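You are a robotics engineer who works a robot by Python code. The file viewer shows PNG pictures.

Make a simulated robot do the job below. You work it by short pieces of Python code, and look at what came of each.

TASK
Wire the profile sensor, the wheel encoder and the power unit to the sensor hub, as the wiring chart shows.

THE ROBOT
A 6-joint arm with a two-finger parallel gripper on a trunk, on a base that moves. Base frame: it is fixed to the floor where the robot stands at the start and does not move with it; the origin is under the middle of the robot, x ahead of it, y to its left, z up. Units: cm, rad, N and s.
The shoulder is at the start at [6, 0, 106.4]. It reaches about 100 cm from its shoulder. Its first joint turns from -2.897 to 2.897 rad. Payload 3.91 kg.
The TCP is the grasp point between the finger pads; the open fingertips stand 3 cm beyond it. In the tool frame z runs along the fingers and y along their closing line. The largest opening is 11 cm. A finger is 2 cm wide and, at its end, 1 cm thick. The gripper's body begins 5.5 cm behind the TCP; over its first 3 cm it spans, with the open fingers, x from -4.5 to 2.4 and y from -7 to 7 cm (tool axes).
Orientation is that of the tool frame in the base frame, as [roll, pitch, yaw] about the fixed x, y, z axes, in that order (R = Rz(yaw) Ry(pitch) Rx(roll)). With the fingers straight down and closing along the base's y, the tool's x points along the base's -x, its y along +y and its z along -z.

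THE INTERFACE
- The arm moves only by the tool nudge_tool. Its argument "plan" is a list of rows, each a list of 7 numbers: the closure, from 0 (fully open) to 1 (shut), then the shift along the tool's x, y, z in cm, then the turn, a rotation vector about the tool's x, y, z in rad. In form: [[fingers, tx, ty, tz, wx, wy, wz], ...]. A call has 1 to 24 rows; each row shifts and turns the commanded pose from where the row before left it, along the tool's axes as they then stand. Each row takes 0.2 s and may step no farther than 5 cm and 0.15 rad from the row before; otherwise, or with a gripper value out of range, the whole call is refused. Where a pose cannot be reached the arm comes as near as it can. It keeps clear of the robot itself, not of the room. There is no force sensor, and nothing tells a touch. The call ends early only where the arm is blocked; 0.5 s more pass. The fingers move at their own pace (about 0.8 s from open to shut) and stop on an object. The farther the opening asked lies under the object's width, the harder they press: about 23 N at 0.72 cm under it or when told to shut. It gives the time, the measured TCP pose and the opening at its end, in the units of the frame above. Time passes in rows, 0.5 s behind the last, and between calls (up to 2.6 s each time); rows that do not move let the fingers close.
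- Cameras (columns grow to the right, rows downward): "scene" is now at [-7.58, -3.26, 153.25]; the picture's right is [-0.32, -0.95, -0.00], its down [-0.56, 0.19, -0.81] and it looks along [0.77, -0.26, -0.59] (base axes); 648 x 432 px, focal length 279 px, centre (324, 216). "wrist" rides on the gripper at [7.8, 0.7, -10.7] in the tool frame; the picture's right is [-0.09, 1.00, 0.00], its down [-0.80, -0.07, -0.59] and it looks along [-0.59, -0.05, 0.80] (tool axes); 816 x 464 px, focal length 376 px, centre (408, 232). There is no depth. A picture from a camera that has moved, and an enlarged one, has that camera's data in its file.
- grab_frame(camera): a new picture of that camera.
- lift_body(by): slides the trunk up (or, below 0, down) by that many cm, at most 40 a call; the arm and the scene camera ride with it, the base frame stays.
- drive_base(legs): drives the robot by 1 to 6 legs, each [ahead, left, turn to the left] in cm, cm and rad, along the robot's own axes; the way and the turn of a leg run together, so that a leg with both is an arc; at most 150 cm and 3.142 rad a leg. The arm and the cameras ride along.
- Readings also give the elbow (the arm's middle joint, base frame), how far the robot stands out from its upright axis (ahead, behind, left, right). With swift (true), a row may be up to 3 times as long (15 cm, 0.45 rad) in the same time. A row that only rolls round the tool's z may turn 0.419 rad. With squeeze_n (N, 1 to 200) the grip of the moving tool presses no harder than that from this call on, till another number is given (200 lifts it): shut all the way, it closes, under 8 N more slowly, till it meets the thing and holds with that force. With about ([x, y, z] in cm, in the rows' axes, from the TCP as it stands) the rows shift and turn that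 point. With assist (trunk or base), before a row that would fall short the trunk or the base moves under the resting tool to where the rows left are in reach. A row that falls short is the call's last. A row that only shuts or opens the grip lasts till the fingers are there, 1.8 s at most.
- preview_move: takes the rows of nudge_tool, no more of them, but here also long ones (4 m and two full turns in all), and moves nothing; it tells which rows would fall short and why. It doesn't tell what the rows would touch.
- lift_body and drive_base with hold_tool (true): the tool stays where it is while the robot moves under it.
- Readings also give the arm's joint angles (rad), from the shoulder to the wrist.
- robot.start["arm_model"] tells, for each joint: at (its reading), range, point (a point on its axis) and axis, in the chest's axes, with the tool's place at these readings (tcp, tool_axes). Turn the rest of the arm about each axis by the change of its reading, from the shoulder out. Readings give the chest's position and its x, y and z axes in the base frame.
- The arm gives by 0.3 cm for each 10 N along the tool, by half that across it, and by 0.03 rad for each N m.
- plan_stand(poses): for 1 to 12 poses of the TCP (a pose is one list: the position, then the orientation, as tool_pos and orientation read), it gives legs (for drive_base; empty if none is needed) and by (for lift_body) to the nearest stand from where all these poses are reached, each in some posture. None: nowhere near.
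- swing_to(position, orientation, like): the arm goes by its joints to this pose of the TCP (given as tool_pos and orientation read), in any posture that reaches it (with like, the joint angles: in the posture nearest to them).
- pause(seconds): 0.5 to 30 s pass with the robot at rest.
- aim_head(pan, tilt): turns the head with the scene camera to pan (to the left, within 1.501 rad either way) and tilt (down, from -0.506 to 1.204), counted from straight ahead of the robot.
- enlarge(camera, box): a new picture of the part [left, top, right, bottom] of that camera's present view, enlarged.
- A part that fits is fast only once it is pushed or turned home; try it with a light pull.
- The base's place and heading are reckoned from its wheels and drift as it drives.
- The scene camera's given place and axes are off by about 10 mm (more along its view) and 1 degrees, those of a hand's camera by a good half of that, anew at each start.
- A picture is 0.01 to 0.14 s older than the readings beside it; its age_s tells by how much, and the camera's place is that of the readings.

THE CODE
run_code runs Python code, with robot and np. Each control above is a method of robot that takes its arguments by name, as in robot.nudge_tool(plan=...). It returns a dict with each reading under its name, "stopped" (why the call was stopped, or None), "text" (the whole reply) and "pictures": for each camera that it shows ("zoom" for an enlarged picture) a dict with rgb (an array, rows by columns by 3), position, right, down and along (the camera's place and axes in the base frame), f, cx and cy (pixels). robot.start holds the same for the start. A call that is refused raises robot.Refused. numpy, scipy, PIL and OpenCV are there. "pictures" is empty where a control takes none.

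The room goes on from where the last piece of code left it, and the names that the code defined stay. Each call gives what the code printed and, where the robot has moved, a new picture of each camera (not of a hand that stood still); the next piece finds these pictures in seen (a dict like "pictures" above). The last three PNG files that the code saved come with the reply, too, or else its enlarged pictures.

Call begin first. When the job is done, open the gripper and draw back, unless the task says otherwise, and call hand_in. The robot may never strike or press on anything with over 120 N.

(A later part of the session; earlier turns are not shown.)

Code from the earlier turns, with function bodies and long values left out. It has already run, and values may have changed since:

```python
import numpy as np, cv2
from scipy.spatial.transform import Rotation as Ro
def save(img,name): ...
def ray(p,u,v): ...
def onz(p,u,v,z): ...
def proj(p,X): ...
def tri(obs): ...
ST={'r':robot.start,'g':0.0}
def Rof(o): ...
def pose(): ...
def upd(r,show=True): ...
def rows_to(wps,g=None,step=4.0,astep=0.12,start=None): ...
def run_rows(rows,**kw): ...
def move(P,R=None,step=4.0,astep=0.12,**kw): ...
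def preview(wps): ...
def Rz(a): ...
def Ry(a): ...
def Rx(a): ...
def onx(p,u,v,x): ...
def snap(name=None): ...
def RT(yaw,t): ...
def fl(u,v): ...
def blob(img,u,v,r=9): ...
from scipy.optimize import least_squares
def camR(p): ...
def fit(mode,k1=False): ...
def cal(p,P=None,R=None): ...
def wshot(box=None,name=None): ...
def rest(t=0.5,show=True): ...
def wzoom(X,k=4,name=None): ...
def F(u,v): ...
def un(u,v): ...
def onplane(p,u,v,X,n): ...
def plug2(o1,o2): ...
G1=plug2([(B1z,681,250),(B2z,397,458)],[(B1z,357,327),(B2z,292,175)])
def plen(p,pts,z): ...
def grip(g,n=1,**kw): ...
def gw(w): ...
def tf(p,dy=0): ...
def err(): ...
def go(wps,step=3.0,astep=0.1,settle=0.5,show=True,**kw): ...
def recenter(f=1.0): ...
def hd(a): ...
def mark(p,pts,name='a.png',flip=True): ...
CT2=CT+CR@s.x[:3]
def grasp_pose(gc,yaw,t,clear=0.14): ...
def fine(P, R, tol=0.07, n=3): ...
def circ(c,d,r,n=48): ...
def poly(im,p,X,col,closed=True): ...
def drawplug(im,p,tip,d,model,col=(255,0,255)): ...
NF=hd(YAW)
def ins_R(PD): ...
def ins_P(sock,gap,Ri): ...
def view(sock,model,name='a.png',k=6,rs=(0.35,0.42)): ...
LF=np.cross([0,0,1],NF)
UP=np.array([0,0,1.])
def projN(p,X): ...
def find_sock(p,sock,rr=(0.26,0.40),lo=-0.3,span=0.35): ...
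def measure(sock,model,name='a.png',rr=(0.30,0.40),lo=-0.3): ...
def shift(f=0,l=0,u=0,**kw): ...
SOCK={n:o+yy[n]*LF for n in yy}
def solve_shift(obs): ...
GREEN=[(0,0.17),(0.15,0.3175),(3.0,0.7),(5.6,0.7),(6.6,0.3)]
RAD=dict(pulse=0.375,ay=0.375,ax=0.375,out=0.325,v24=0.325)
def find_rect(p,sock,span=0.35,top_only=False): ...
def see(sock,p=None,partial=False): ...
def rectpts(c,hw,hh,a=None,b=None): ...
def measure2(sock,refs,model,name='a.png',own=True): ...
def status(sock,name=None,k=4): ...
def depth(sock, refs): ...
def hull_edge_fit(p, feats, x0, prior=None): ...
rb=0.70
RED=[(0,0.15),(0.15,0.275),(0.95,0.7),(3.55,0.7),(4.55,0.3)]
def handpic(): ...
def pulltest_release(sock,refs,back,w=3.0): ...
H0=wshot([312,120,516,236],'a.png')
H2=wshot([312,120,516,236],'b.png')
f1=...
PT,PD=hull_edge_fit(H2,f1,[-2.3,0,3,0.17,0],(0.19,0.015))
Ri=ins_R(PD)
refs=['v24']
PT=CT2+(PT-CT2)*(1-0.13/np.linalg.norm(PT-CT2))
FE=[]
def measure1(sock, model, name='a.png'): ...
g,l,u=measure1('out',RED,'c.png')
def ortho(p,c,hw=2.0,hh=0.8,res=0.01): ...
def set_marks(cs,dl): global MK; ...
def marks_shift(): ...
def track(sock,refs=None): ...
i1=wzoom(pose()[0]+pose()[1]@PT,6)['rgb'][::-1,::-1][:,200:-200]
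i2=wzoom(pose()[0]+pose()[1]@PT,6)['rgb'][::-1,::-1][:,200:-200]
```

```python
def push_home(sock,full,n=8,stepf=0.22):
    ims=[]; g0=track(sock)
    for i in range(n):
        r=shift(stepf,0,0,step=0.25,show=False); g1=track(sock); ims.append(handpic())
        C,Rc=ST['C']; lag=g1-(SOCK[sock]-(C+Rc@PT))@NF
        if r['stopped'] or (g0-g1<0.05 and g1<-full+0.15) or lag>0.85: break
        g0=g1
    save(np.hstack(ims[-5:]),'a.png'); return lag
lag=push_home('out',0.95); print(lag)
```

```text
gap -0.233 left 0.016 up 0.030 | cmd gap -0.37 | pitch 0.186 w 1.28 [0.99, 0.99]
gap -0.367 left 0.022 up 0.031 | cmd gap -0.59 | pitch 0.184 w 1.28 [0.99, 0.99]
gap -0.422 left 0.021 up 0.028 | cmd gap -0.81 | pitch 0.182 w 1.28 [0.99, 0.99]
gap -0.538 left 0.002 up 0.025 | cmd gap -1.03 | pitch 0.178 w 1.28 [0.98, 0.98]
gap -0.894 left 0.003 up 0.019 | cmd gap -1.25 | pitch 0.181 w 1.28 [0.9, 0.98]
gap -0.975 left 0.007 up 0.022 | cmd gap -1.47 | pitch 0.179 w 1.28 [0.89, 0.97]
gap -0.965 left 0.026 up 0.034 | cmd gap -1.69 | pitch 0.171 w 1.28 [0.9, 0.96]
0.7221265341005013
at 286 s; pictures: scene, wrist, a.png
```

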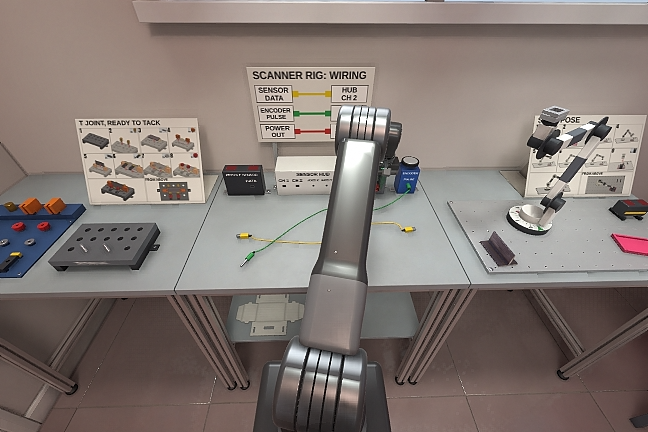

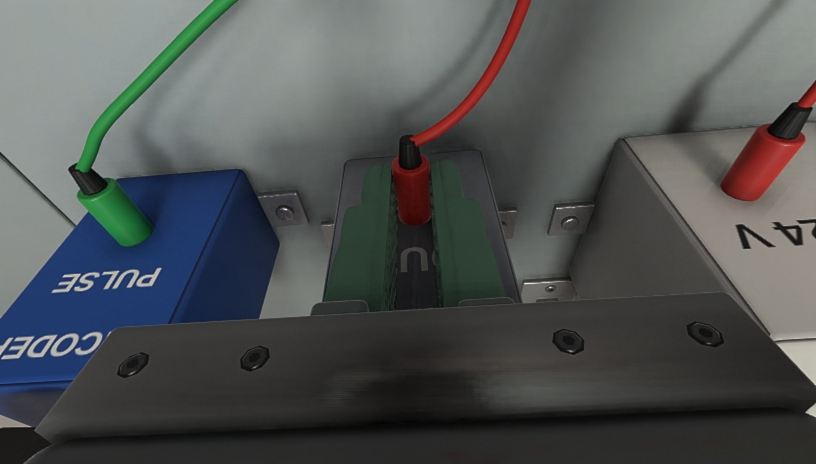

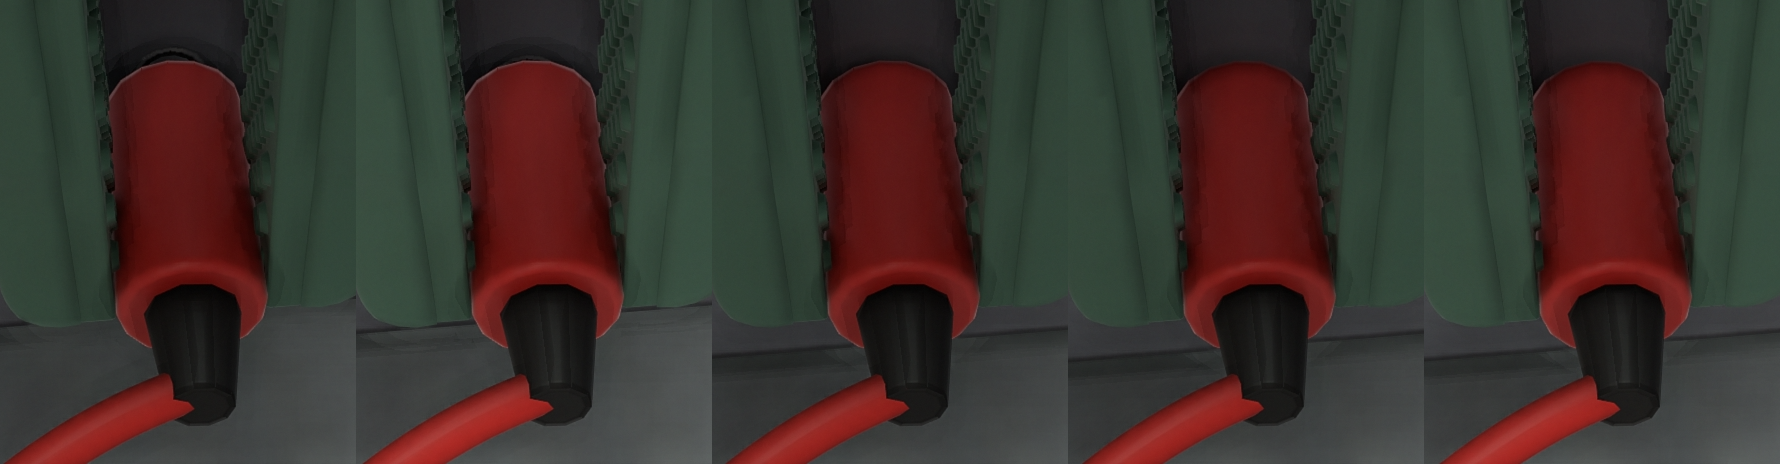

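```python
pulltest_release('out',None,0.68)
go([([72,-38,112],RT(0,-0.15))])
O1=wshot(); save(O1['rgb'][::-1,::-1],'b.png')
```

```text
gap -0.965 left 0.017 up 0.019 | cmd gap -1.01 | pitch 0.19 w 1.28 [0.89, 0.97]
gap -0.958 left 0.019 up 0.018 | cmd gap -0.83 | pitch 0.197 w 1.28 [0.9, 1.0]
gap -0.955 left 0.014 up 0.023 | cmd gap -1.28 | pitch 0.183 w 1.28 [0.9, 1.0]
gap -0.959 left 0.024 up 0.023 | cmd gap -1.06 | pitch 0.189 w 1.28 [0.9, 1.0]
t 291.7 pos [91.03, -55.01, 93.01] ori [3.14, 0.189, -3.097] w 3.0 q [0.204, 1.15, 0.0, 0.705, 0.049, 1.103, -0.248] stopped None
pos [86.12, -55.13, 99.89] w 3.0 err [-0.052  0.094  0.142] [ 0.001 -0.001 -0.004] q [0.22, 0.96, 0.0, 0.887, 0.052, 1.112, -0.264]
pos [71.97, -38.03, 112.29] w 3.0 err [-0.03 -0.03  0.29] [-0.002 -0.003 -0.   ] q [-0.059, 0.618, 0.0, 1.143, 0.009, 1.525, 0.077]
at 297 s; pictures: scene, wrist, a.png, b.png
```

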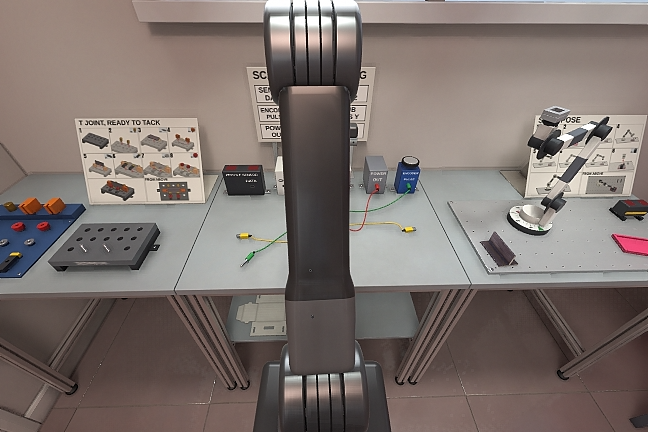

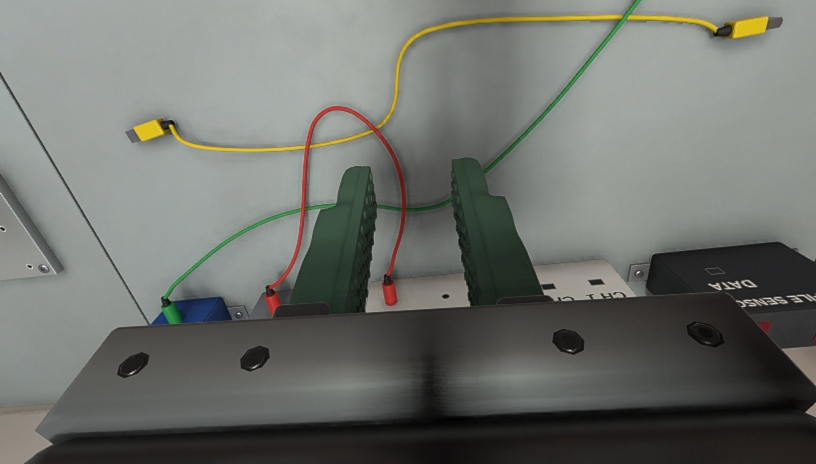

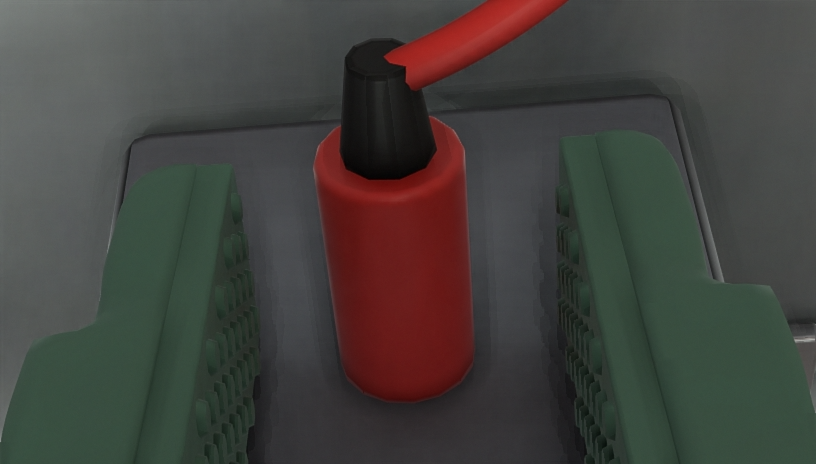

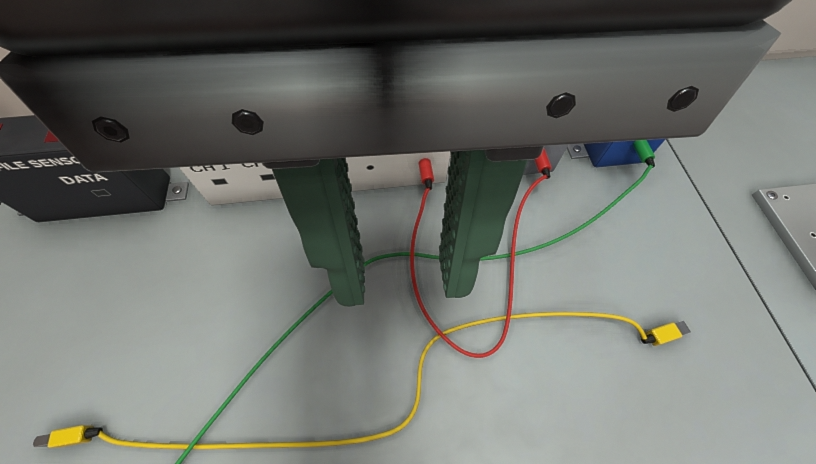

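```python
C,Rc=ST['C']; ST['C']=(C+[-0.03,0.0,0.2],Rc)
tip,tail,d=G1
gc=tail+2.1*d; gc[2]=86.70
Pg,Rg,zp=grasp_pose(gc,np.arctan2(d[1],d[0]),np.radians(10)); print(Pg,zp)
go([([64,-22,103],RT(1.3,0.05)),(Pg+[0,0,6],Rg)])
go([(Pg+[0,0,2.0],Rg)],step=1.5)
fine(Pg+[0,0,2.0],Rg,tol=0.12,n=1)
RP1=wshot([280,100,552,255]); mark(RP1,[tip,tail,gc],flip=False)
```

```text
[ 60.117 -13.373  89.268] 2.5812390309461897
pos [60.09, -13.5, 95.18] w 3.0 err [-0.027 -0.127 -0.088] [-0.004 -0.004 -0.006] q [-0.552, 0.691, 0.0, 1.553, 0.176, 0.983, -2.161]
pos [60.04, -13.42, 91.2] w 3.0 err [-0.077 -0.047 -0.068] [-0.004 -0.004 -0.006] q [-0.555, 0.768, 0.0, 1.567, 0.19, 0.892, -2.18]
fine [ 60.04 -13.42  91.2 ] [-0.077 -0.047 -0.068] [-0.004 -0.004 -0.006]
at 306 s; pictures: scene, wrist, a.png
```

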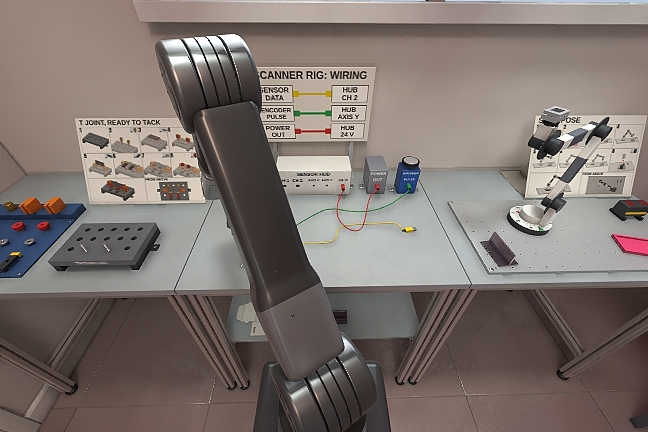

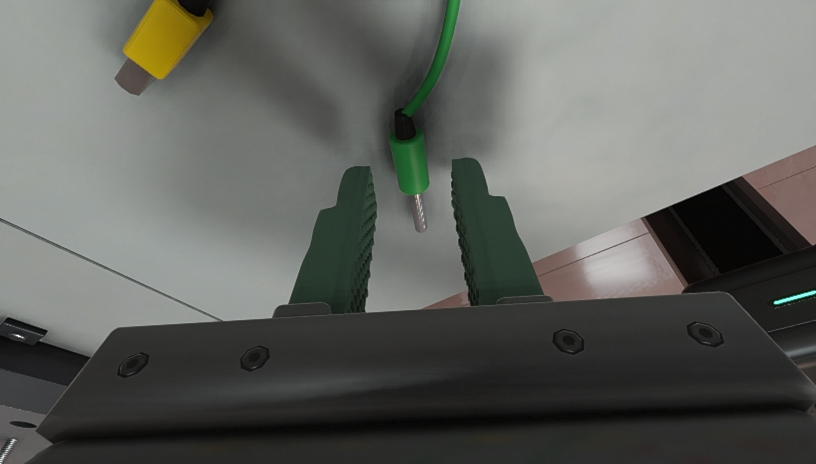

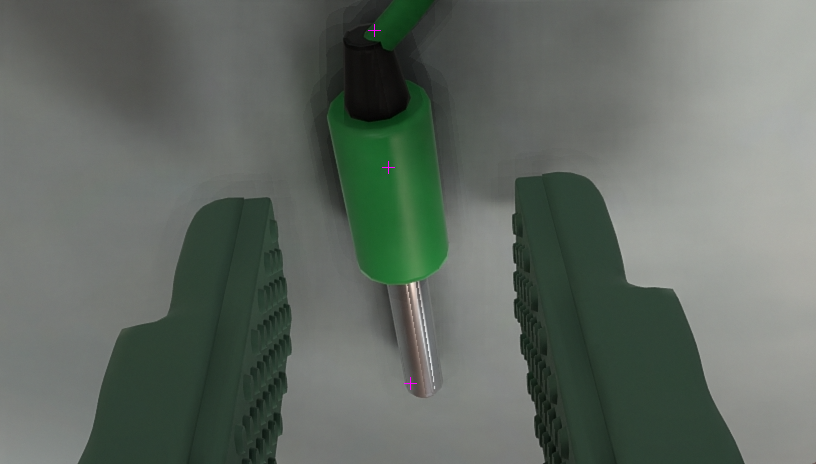

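```python
tl=onz(RP1,367,37,86.70); tp=onz(RP1,425,397,87.02); tp[2]=86.70; d=(tp-tl)/np.linalg.norm(tp-tl); print(tl,tp,np.linalg.norm(tp-tl))
gc=tl+2.1*d
Pg,Rg,zp=grasp_pose(gc,np.arctan2(d[1],d[0]),np.radians(10))
e,er=err()
go([(Pg-e*[1,1,0]+[0,0,2],Rg)],show=False,settle=0); go([(Pg-e*[1,1,0]+[0,0,0.08],Rg)],step=0.7)
HB=[312,120,516,256]
H00=wshot(HB,'a.png')
r=grip(1.0); rest()
H0=wshot(HB,'b.png')
C,Rc=ST['C']
if not r['stopped']: go([(C+[0,0,6],Rc)],step=1.5)
H2=wshot(HB,'c.png')
```

```text
[ 61.675 -14.131  86.7  ] [ 55.857 -11.249  86.7  ] 6.492518377709431
pos [60.25, -13.32, 89.07] w 3.0 err [ 0.111 -0.035 -0.278] [-0.007 -0.005 -0.005] q [-0.555, 0.81, 0.0, 1.564, 0.188, 0.866, -2.234]
t 308.4 pos [60.23, -13.29, 89.08] ori [-3.141, 0.171, -0.462] w 1.27 q [-0.555, 0.81, 0.0, 1.562, 0.194, 0.866, -2.241] stopped None
t 308.9 pos [60.22, -13.29, 89.08] ori [-3.141, 0.171, -0.462] w 1.27 q [-0.555, 0.81, 0.0, 1.562, 0.194, 0.866, -2.239] stopped None
pos [60.02, -13.31, 95.3] w 1.27 err [-0.119 -0.025 -0.048] [-0.001 -0.003 -0.002] q [-0.557, 0.693, 0.0, 1.545, 0.176, 0.998, -2.206]
at 311 s; pictures: scene, wrist, a.png, b.png, c.png
```

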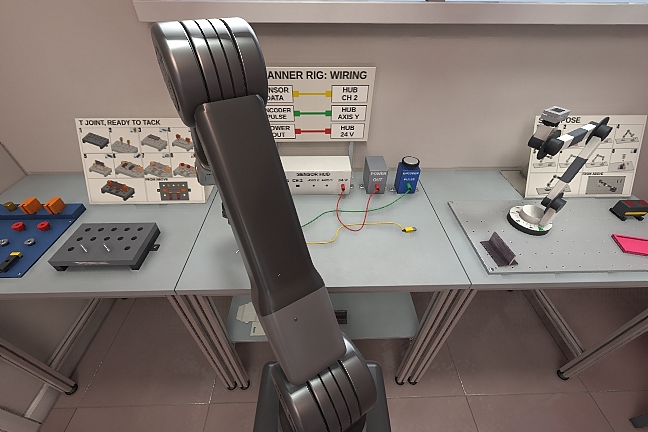

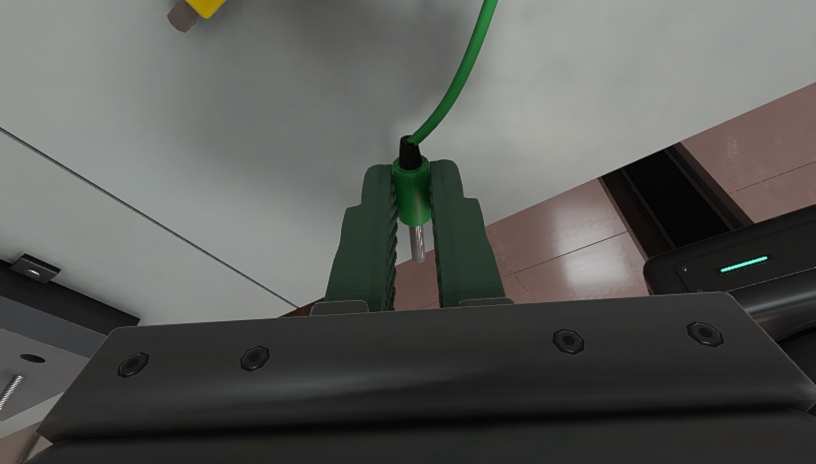

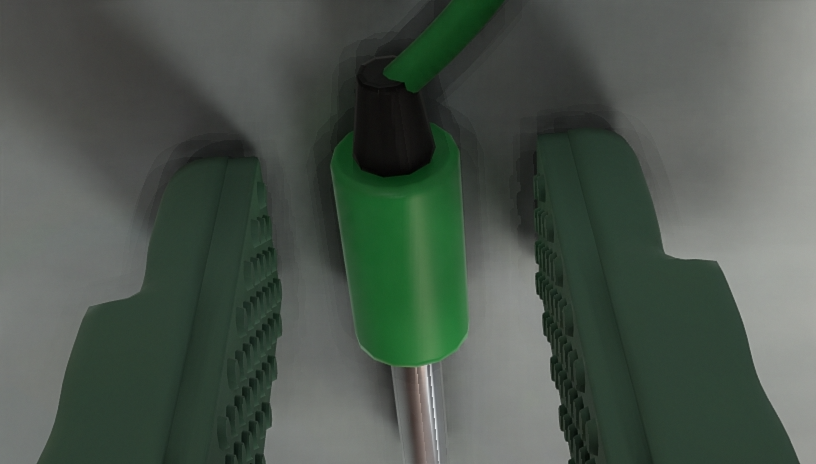

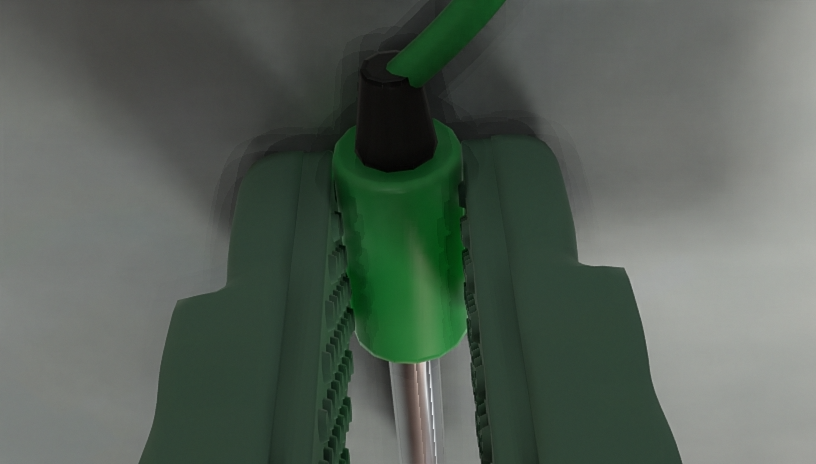

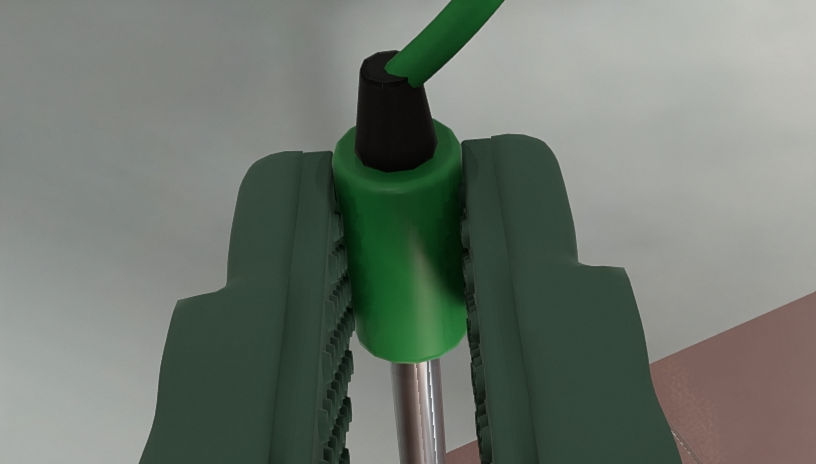

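```python
PD=np.array([-np.cos(0.175),0,np.sin(0.175)]); PT=np.array([0.15,0,2.5])+4.5*PD
Ri=ins_R(PD)
go([([66,-15,99],RT(1.9,0.175)),([75,-21,99],RT(1.0,0.175)),(ins_P('ay',6,Ri)+[0,2,3],RT(0.3,0.175)),(ins_P('ay',5,Ri),Ri)],step=1.5,astep=0.07)
H2=wshot([312,125,516,200],'a.png'); H3=wshot([312,195,516,270],'b.png')
print(H2['f'],H2['cx'],H2['cy'],H3['cy'])
```

```text
pos [82.21, -36.52, 93.25] w 1.27 err [-0.003 -0.085  0.137] [-0.002 -0.002 -0.003] q [-0.077, 0.909, 0.0, 1.222, -0.016, 0.831, 0.063]
1505.8 384.0 510.0 230.0
at 320 s; pictures: scene, wrist, a.png, b.png
```

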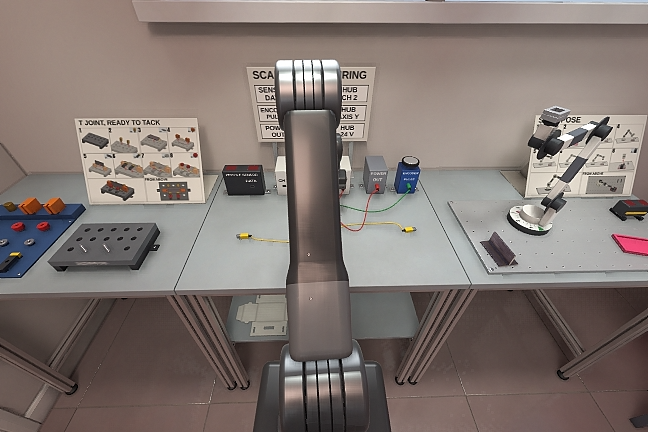

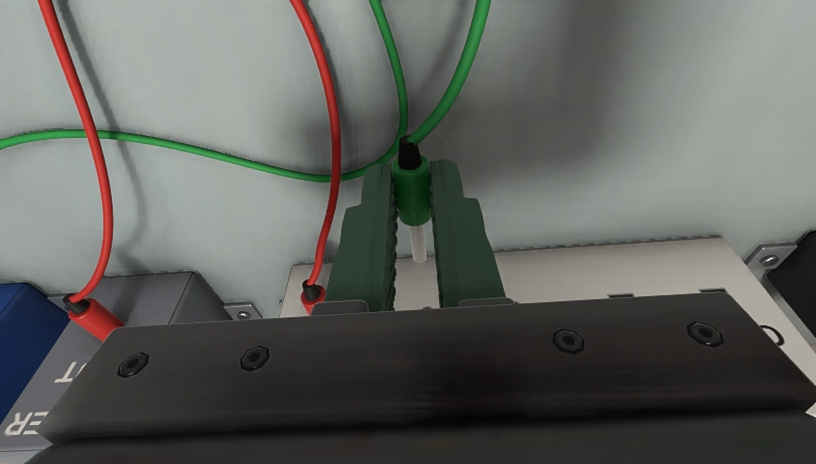

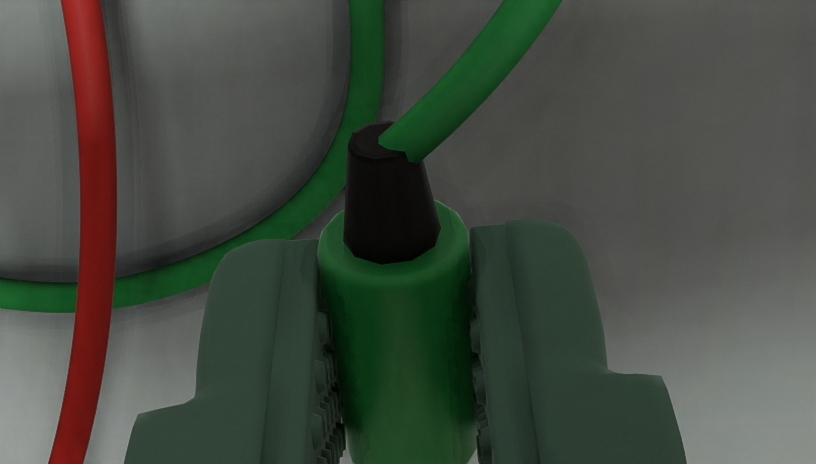

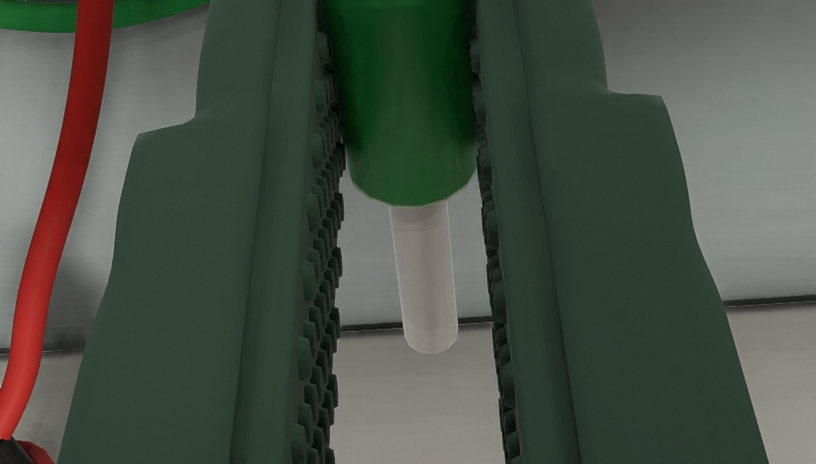

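```python
f1=[(5.6,rb,'l',318,0),(5.6,rb,'r',470,0),(3.0,rb,'l',346,0),(3.0,rb,'r',478,0),(3.0,rb,'b',0,486),(6.6,0,'c',384,141),(0.15,0.3175,'l',404,0),(0.15,0.3175,'r',458,0),(0.15,0.3175,'b',0,633)]
PT,PD=hull_edge_fit(H2,f1,[-4.3,0,3.3,0.17,0],(0.175,0.015)); print('world',H0['P']+H0['R']@PT,H0['R']@PD)
PT=CT2+(PT-CT2)*(1-0.13/np.linalg.norm(PT-CT2))
Ri=ins_R(PD); e,er=err()
go([(ins_P('ay',1.5,Ri)-e*[0,1,1],Ri)],step=1)
refs=['ch2','ch1']
g,l,u=measure2('ay',refs,GREEN,'a.png')
shift(g-0.8,l,u); g,l,u=measure2('ay',refs,GREEN,'b.png')
shift(g-0.4,l,u); g,l,u=measure2('ay',refs,GREEN,'c.png')
```

```text
x [-4.332  0.005  3.333  0.163  0.002] sd [0.041 0.008 0.042 0.006 0.002] res [-0.3 -0.8  0.6  2.1  0.1 -0.   0.1 -0.5 -0.9 -0.2 -0.8]
world [ 55.89  -11.137  86.533] [-0.896  0.444  0.008]
pos [85.85, -36.25, 93.14] w 1.27 err [ 0.067 -0.058  0.148] [ 0.001 -0.004 -0.006] q [-0.075, 0.981, 0.0, 1.073, -0.016, 0.918, 0.068]
scores [np.float64(0.98), np.float64(1.0), np.float64(1.0)] res [-0.3  1.6  1.1 -0.6 -0.8 -1. ] dl [-0.119 -0.147 -0.109] | gap 1.547 need left 0.144 up 0.079 | axis left -0.0059 up 0.0041
pos [86.48, -36.41, 93.22] w 1.27 err [-0.043 -0.394  0.149] [ 0.001 -0.004 -0.006] q [-0.075, 0.995, 0.0, 1.04, -0.016, 0.939, 0.066]
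scores [np.float64(0.92), np.float64(1.0), np.float64(1.0)] res [-0.1  2.   0.8 -0.8 -0.7 -1.2] dl [ 0.022  0.065 -0.032] | gap 0.775 need left 0.126 up -0.078 | axis left -0.0059 up 0.0041
pos [86.81, -36.14, 93.0] w 1.27 err [-0.082 -0.266  0.007] [ 0.001 -0.004 -0.006] q [-0.077, 1.004, 0.0, 1.025, -0.016, 0.944, 0.07]
scores [np.float64(0.84), np.float64(1.0), np.float64(1.0)] res [-0.2  1.9  1.  -0.7 -0.8 -1.1] dl [ 0.09  -0.031  0.051] | gap 0.369 need left -0.032 up 0.059 | axis left -0.0059 up 0.0041
at 324 s; pictures: scene, wrist, a.png, b.png, c.png
```

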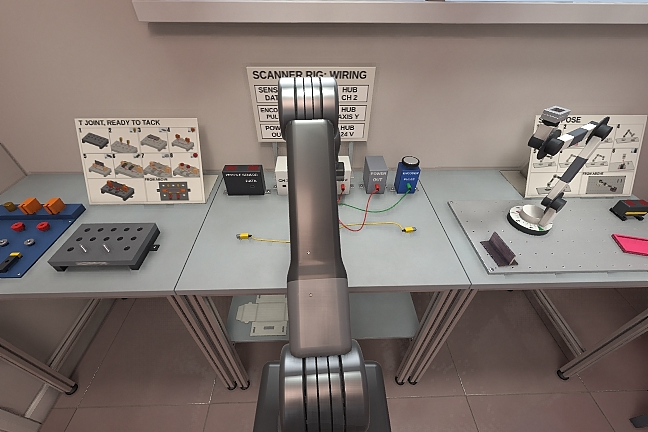

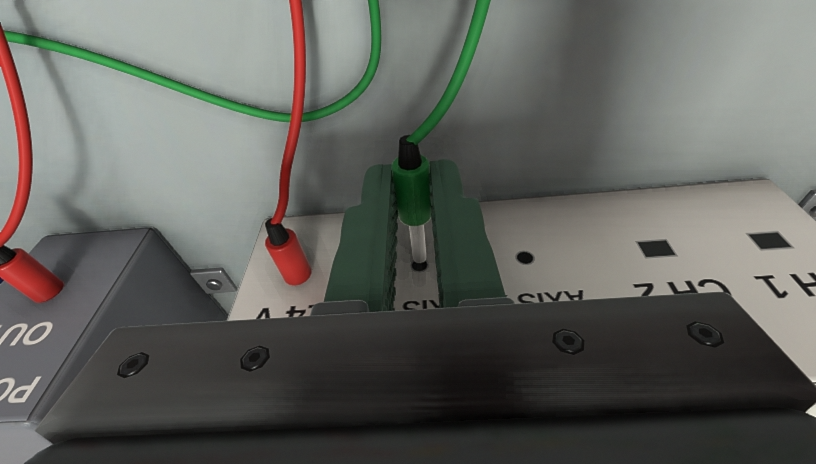

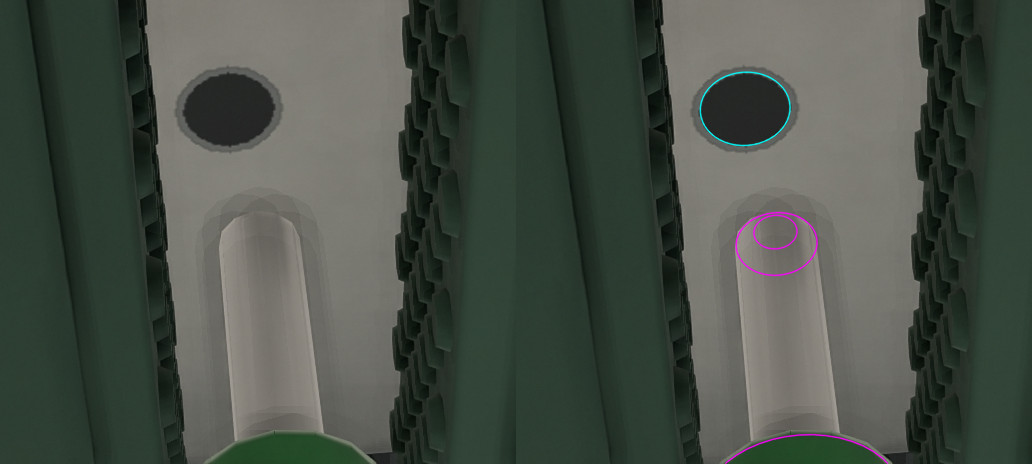

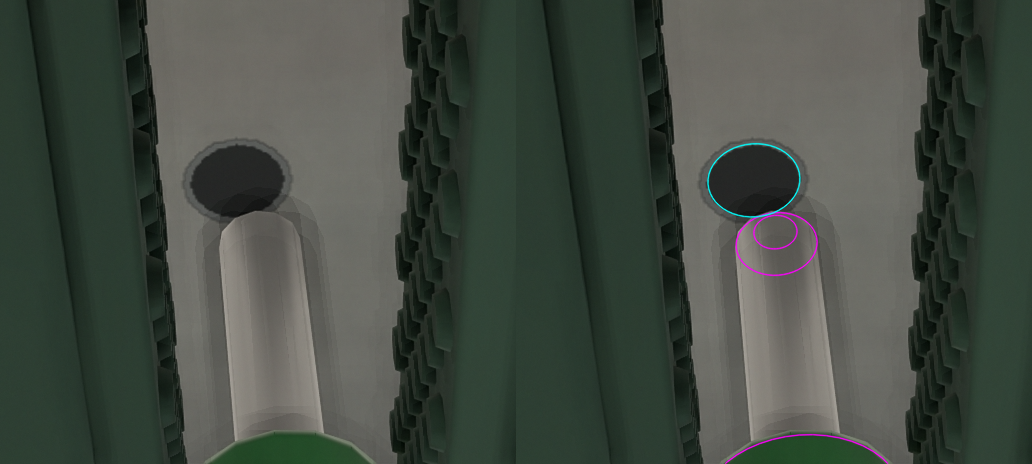

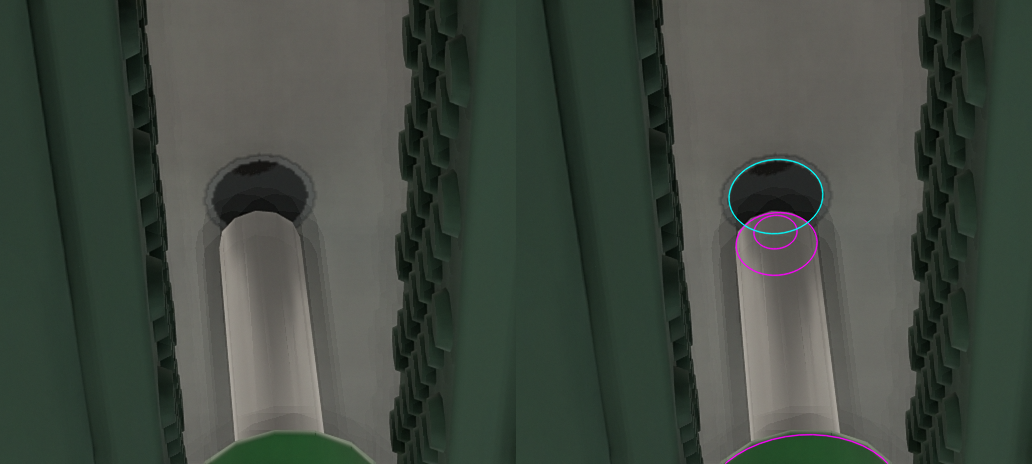

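```python
shift(0.27,0.5*l,0.5*u,step=0.25); g,l,u=measure2('ay',refs,GREEN,'a.png')
shift(0.25,0.5*l,0.5*u,step=0.25); g,l,u=measure2('ay',refs,GREEN,'b.png')
shift(0.25,0,0,step=0.25); g,l,u=measure2('ay',refs,GREEN,'c.png')
```

```text
pos [87.11, -36.12, 93.15] w 1.27 err [-0.052 -0.242  0.128] [ 0.001 -0.004 -0.006] q [-0.077, 1.011, 0.0, 1.011, -0.016, 0.951, 0.068]
scores [np.float64(0.88), np.float64(1.0), np.float64(1.0)] res [-0.4  1.5  1.4 -0.5 -1.  -0.9] dl [ 0.087 -0.024 -0.07 ] | gap 0.071 need left -0.046 up 0.030 | axis left -0.0059 up 0.0041
pos [87.36, -36.08, 93.13] w 1.27 err [-0.053 -0.19   0.093] [ 0.001 -0.004 -0.006] q [-0.077, 1.014, 0.0, 1.002, -0.016, 0.958, 0.068]
scores [np.float64(0.41), np.float64(1.0), np.float64(1.0)] res [-1.2 -1.1  3.3  0.6 -2.2  0.5] dl [ 0.009 -0.097  0.028] | gap -0.099 need left -0.005 up -0.048 | axis left -0.0059 up 0.0041
pos [87.58, -36.12, 93.19] w 1.27 err [-0.083 -0.241  0.153] [-0.002  0.003 -0.008] q [-0.077, 1.021, 0.0, 0.988, -0.016, 0.972, 0.07]
scores [np.float64(0.29), np.float64(1.0), np.float64(1.0)] res [-0.9 -5.1  1.7  2.3 -0.9  2.6] dl [-0.021 -0.035 -0.065] | gap -0.272 need left -0.004 up 0.018 | axis left -0.0082 up -0.0029
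at 327 s; pictures: scene, wrist, a.png, b.png, c.png
```

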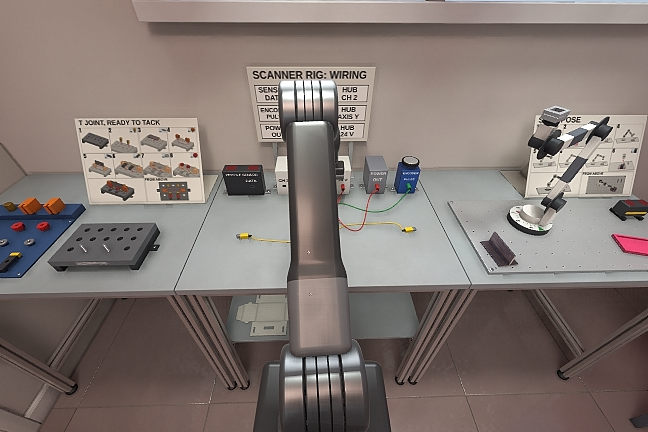

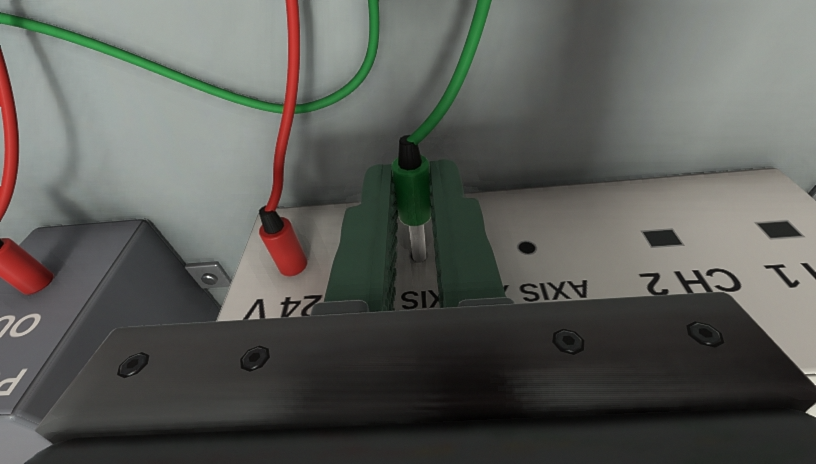

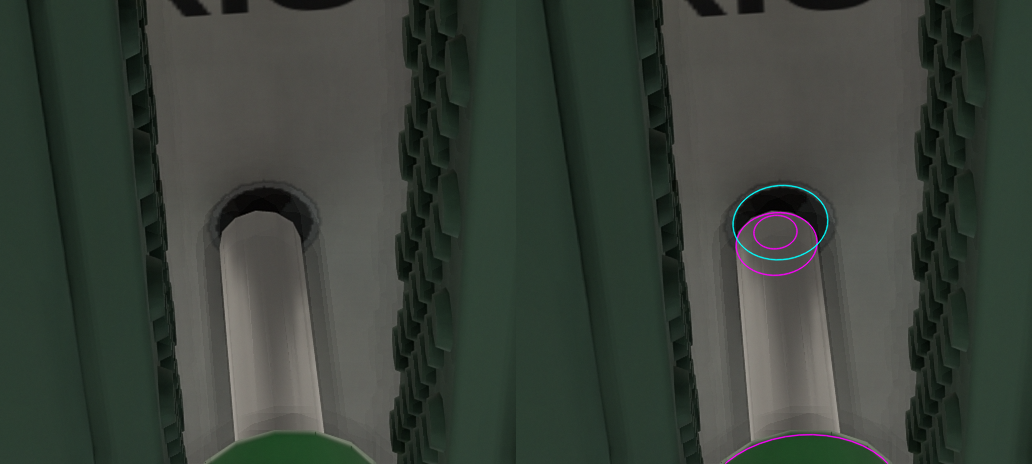

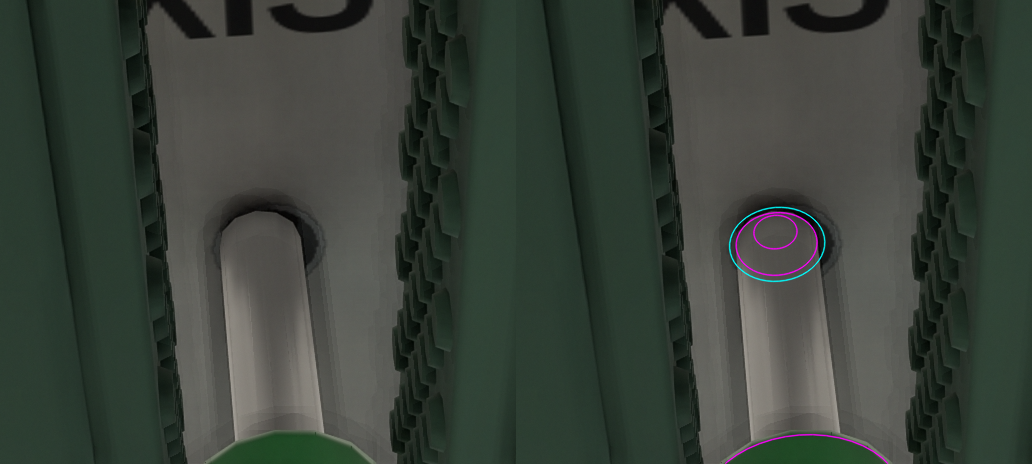

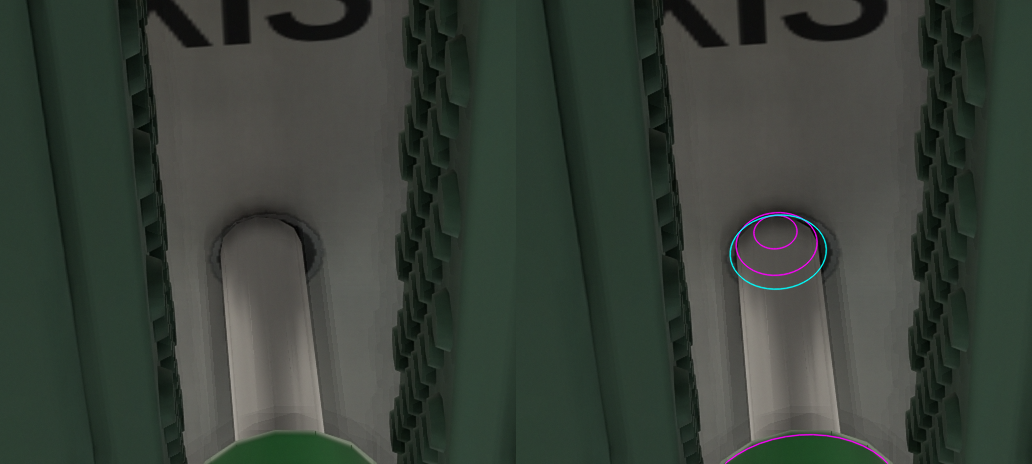

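```python
def track(sock,refs_=None):
    P,R=pose(); ob=[see(n) for n in refs]
    f=lambda x:np.concatenate([proj(p,X-x)-np.array(uv) for p,X,uv,sc in ob])
    dl=least_squares(f,np.zeros(3)).x; e=SOCK[sock]-dl-(P+R@PT); C,Rc=ST['C']; ec=SOCK[sock]-(C+Rc@PT)
    print(f'gap {e@NF:.3f} left {e@LF:.3f} up {e@UP:.3f} | cmd gap {ec@NF:.2f} | pitch',ST['r']['orientation'][1],'w',ST['r']['grip_width'],[round(float(o[3]),2) for o in ob])
    return e@NF
track_refs=track
refs=['ax','ch2','ch1']
def tippic(): return wshot([340,190,476,267])['rgb'][::-1,::-1][:,170:-300]
track('ay'); ims=[]
shift(0.3,-0.08,-0.05,step=0.2,show=False); track('ay'); ims.append(tippic())
shift(0.5,0,0,step=0.25,show=False); g=track('ay'); ims.append(tippic())
if g<-0.7:
    shift(0.6,0,0,step=0.25,show=False); track('ay'); ims.append(tippic())
save(np.hstack(ims),'a.png')
```

```text
gap -0.339 left -0.056 up 0.046 | cmd gap -0.39 | pitch 0.16 w 1.27 [0.96, 1.0, 1.0]
gap -0.709 left -0.016 up 0.076 | cmd gap -0.69 | pitch 0.165 w 1.27 [0.96, 1.0, 1.0]
gap -1.100 left -0.015 up 0.082 | cmd gap -1.19 | pitch 0.163 w 1.27 [0.96, 1.0, 1.0]
gap -1.600 left -0.002 up 0.057 | cmd gap -1.79 | pitch 0.163 w 1.27 [0.95, 1.0, 0.83]
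at 331 s; pictures: scene, wrist, a.png
```

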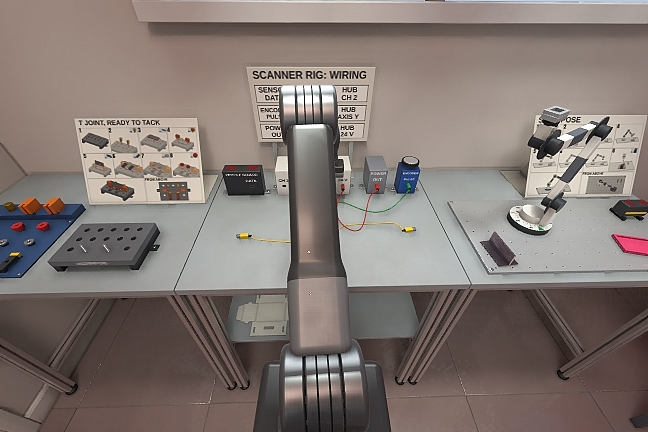

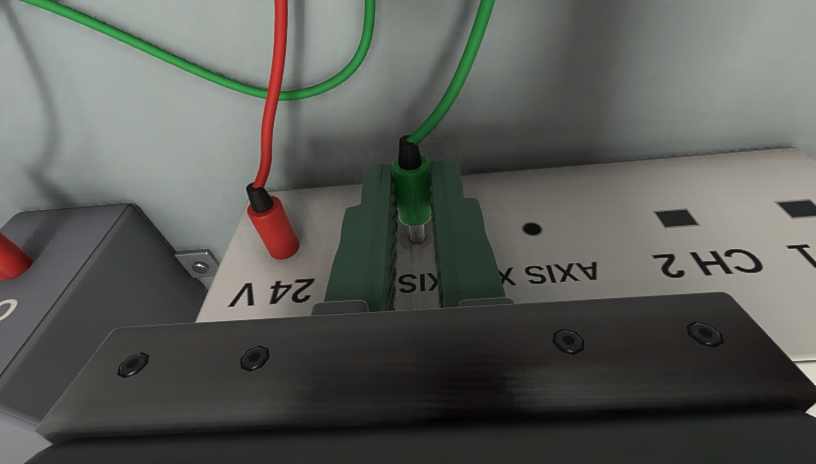

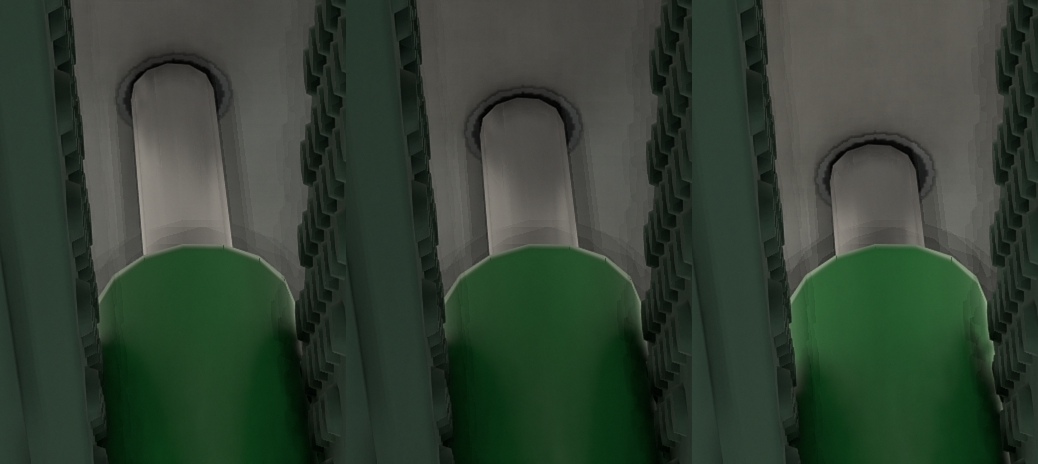

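```python
refs=['ax','ch2']
shift(0.9,0,0,step=0.25,show=False)
lag=push_home('ay',3.0); print(lag)
```

```text
gap -2.337 left -0.004 up 0.086 | cmd gap -2.69 | pitch 0.159 w 1.27 [0.95, 1.0]
gap -2.570 left -0.012 up 0.099 | cmd gap -2.91 | pitch 0.159 w 1.27 [0.95, 1.0]
gap -2.746 left -0.008 up 0.076 | cmd gap -3.13 | pitch 0.156 w 1.27 [0.94, 1.0]
gap -2.920 left -0.002 up 0.069 | cmd gap -3.35 | pitch 0.156 w 1.27 [0.95, 1.0]
gap -3.074 left -0.012 up 0.117 | cmd gap -3.57 | pitch 0.153 w 1.27 [0.95, 1.0]
gap -3.074 left -0.008 up 0.101 | cmd gap -3.79 | pitch 0.15 w 1.27 [0.94, 1.0]
0.7212986927560809
at 338 s; pictures: scene, wrist, a.png
```

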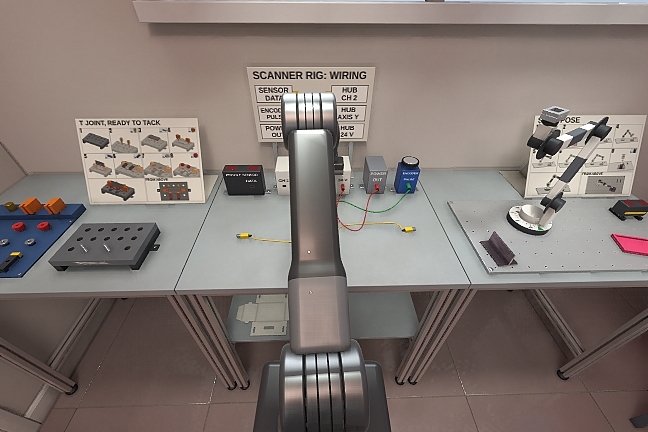

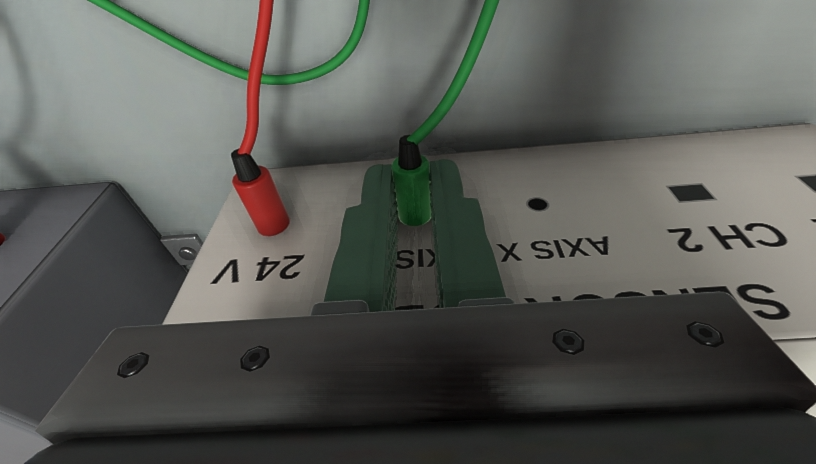

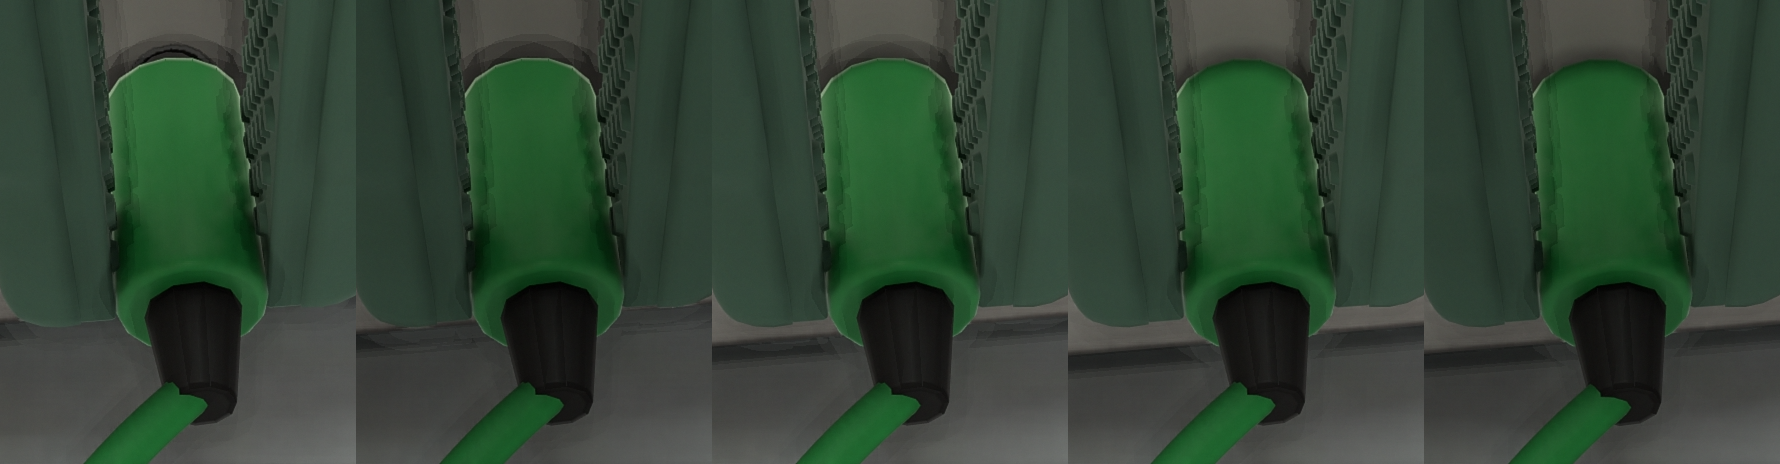

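```python
pulltest_release('ay',None,0.68)
go([([72,-38,112],RT(0,-0.15))])
O1=wshot(); save(O1['rgb'][::-1,::-1],'b.png')
wzoom([72,-63,86.7],5,'c.png')
```

```text
gap -3.085 left -0.017 up 0.113 | cmd gap -3.11 | pitch 0.164 w 1.27 [0.95, 1.0]
gap -3.061 left 0.000 up 0.064 | cmd gap -2.93 | pitch 0.165 w 1.27 [0.96, 1.0]
gap -3.080 left -0.012 up 0.086 | cmd gap -3.38 | pitch 0.159 w 1.27 [0.95, 1.0]
gap -3.069 left -0.008 up 0.106 | cmd gap -3.16 | pitch 0.16 w 1.27 [0.95, 1.0]
t 343.4 pos [90.36, -35.96, 93.17] ori [-3.139, 0.168, -3.103] w 2.96 q [-0.073, 1.079, 0.0, 0.864, -0.012, 1.031, 0.058] stopped None
pos [85.43, -36.0, 100.09] w 2.96 err [-0.008  0.055  0.103] [-0.002 -0.005 -0.002] q [-0.079, 0.888, 0.0, 1.031, -0.014, 1.056, 0.065]
pos [72.07, -37.97, 112.18] w 2.96 err [0.07 0.03 0.18] [-0.004 -0.005 -0.003] q [-0.059, 0.62, 0.0, 1.141, 0.009, 1.525, 0.079]
at 348 s; pictures: scene, wrist, a.png, b.png, c.png
```

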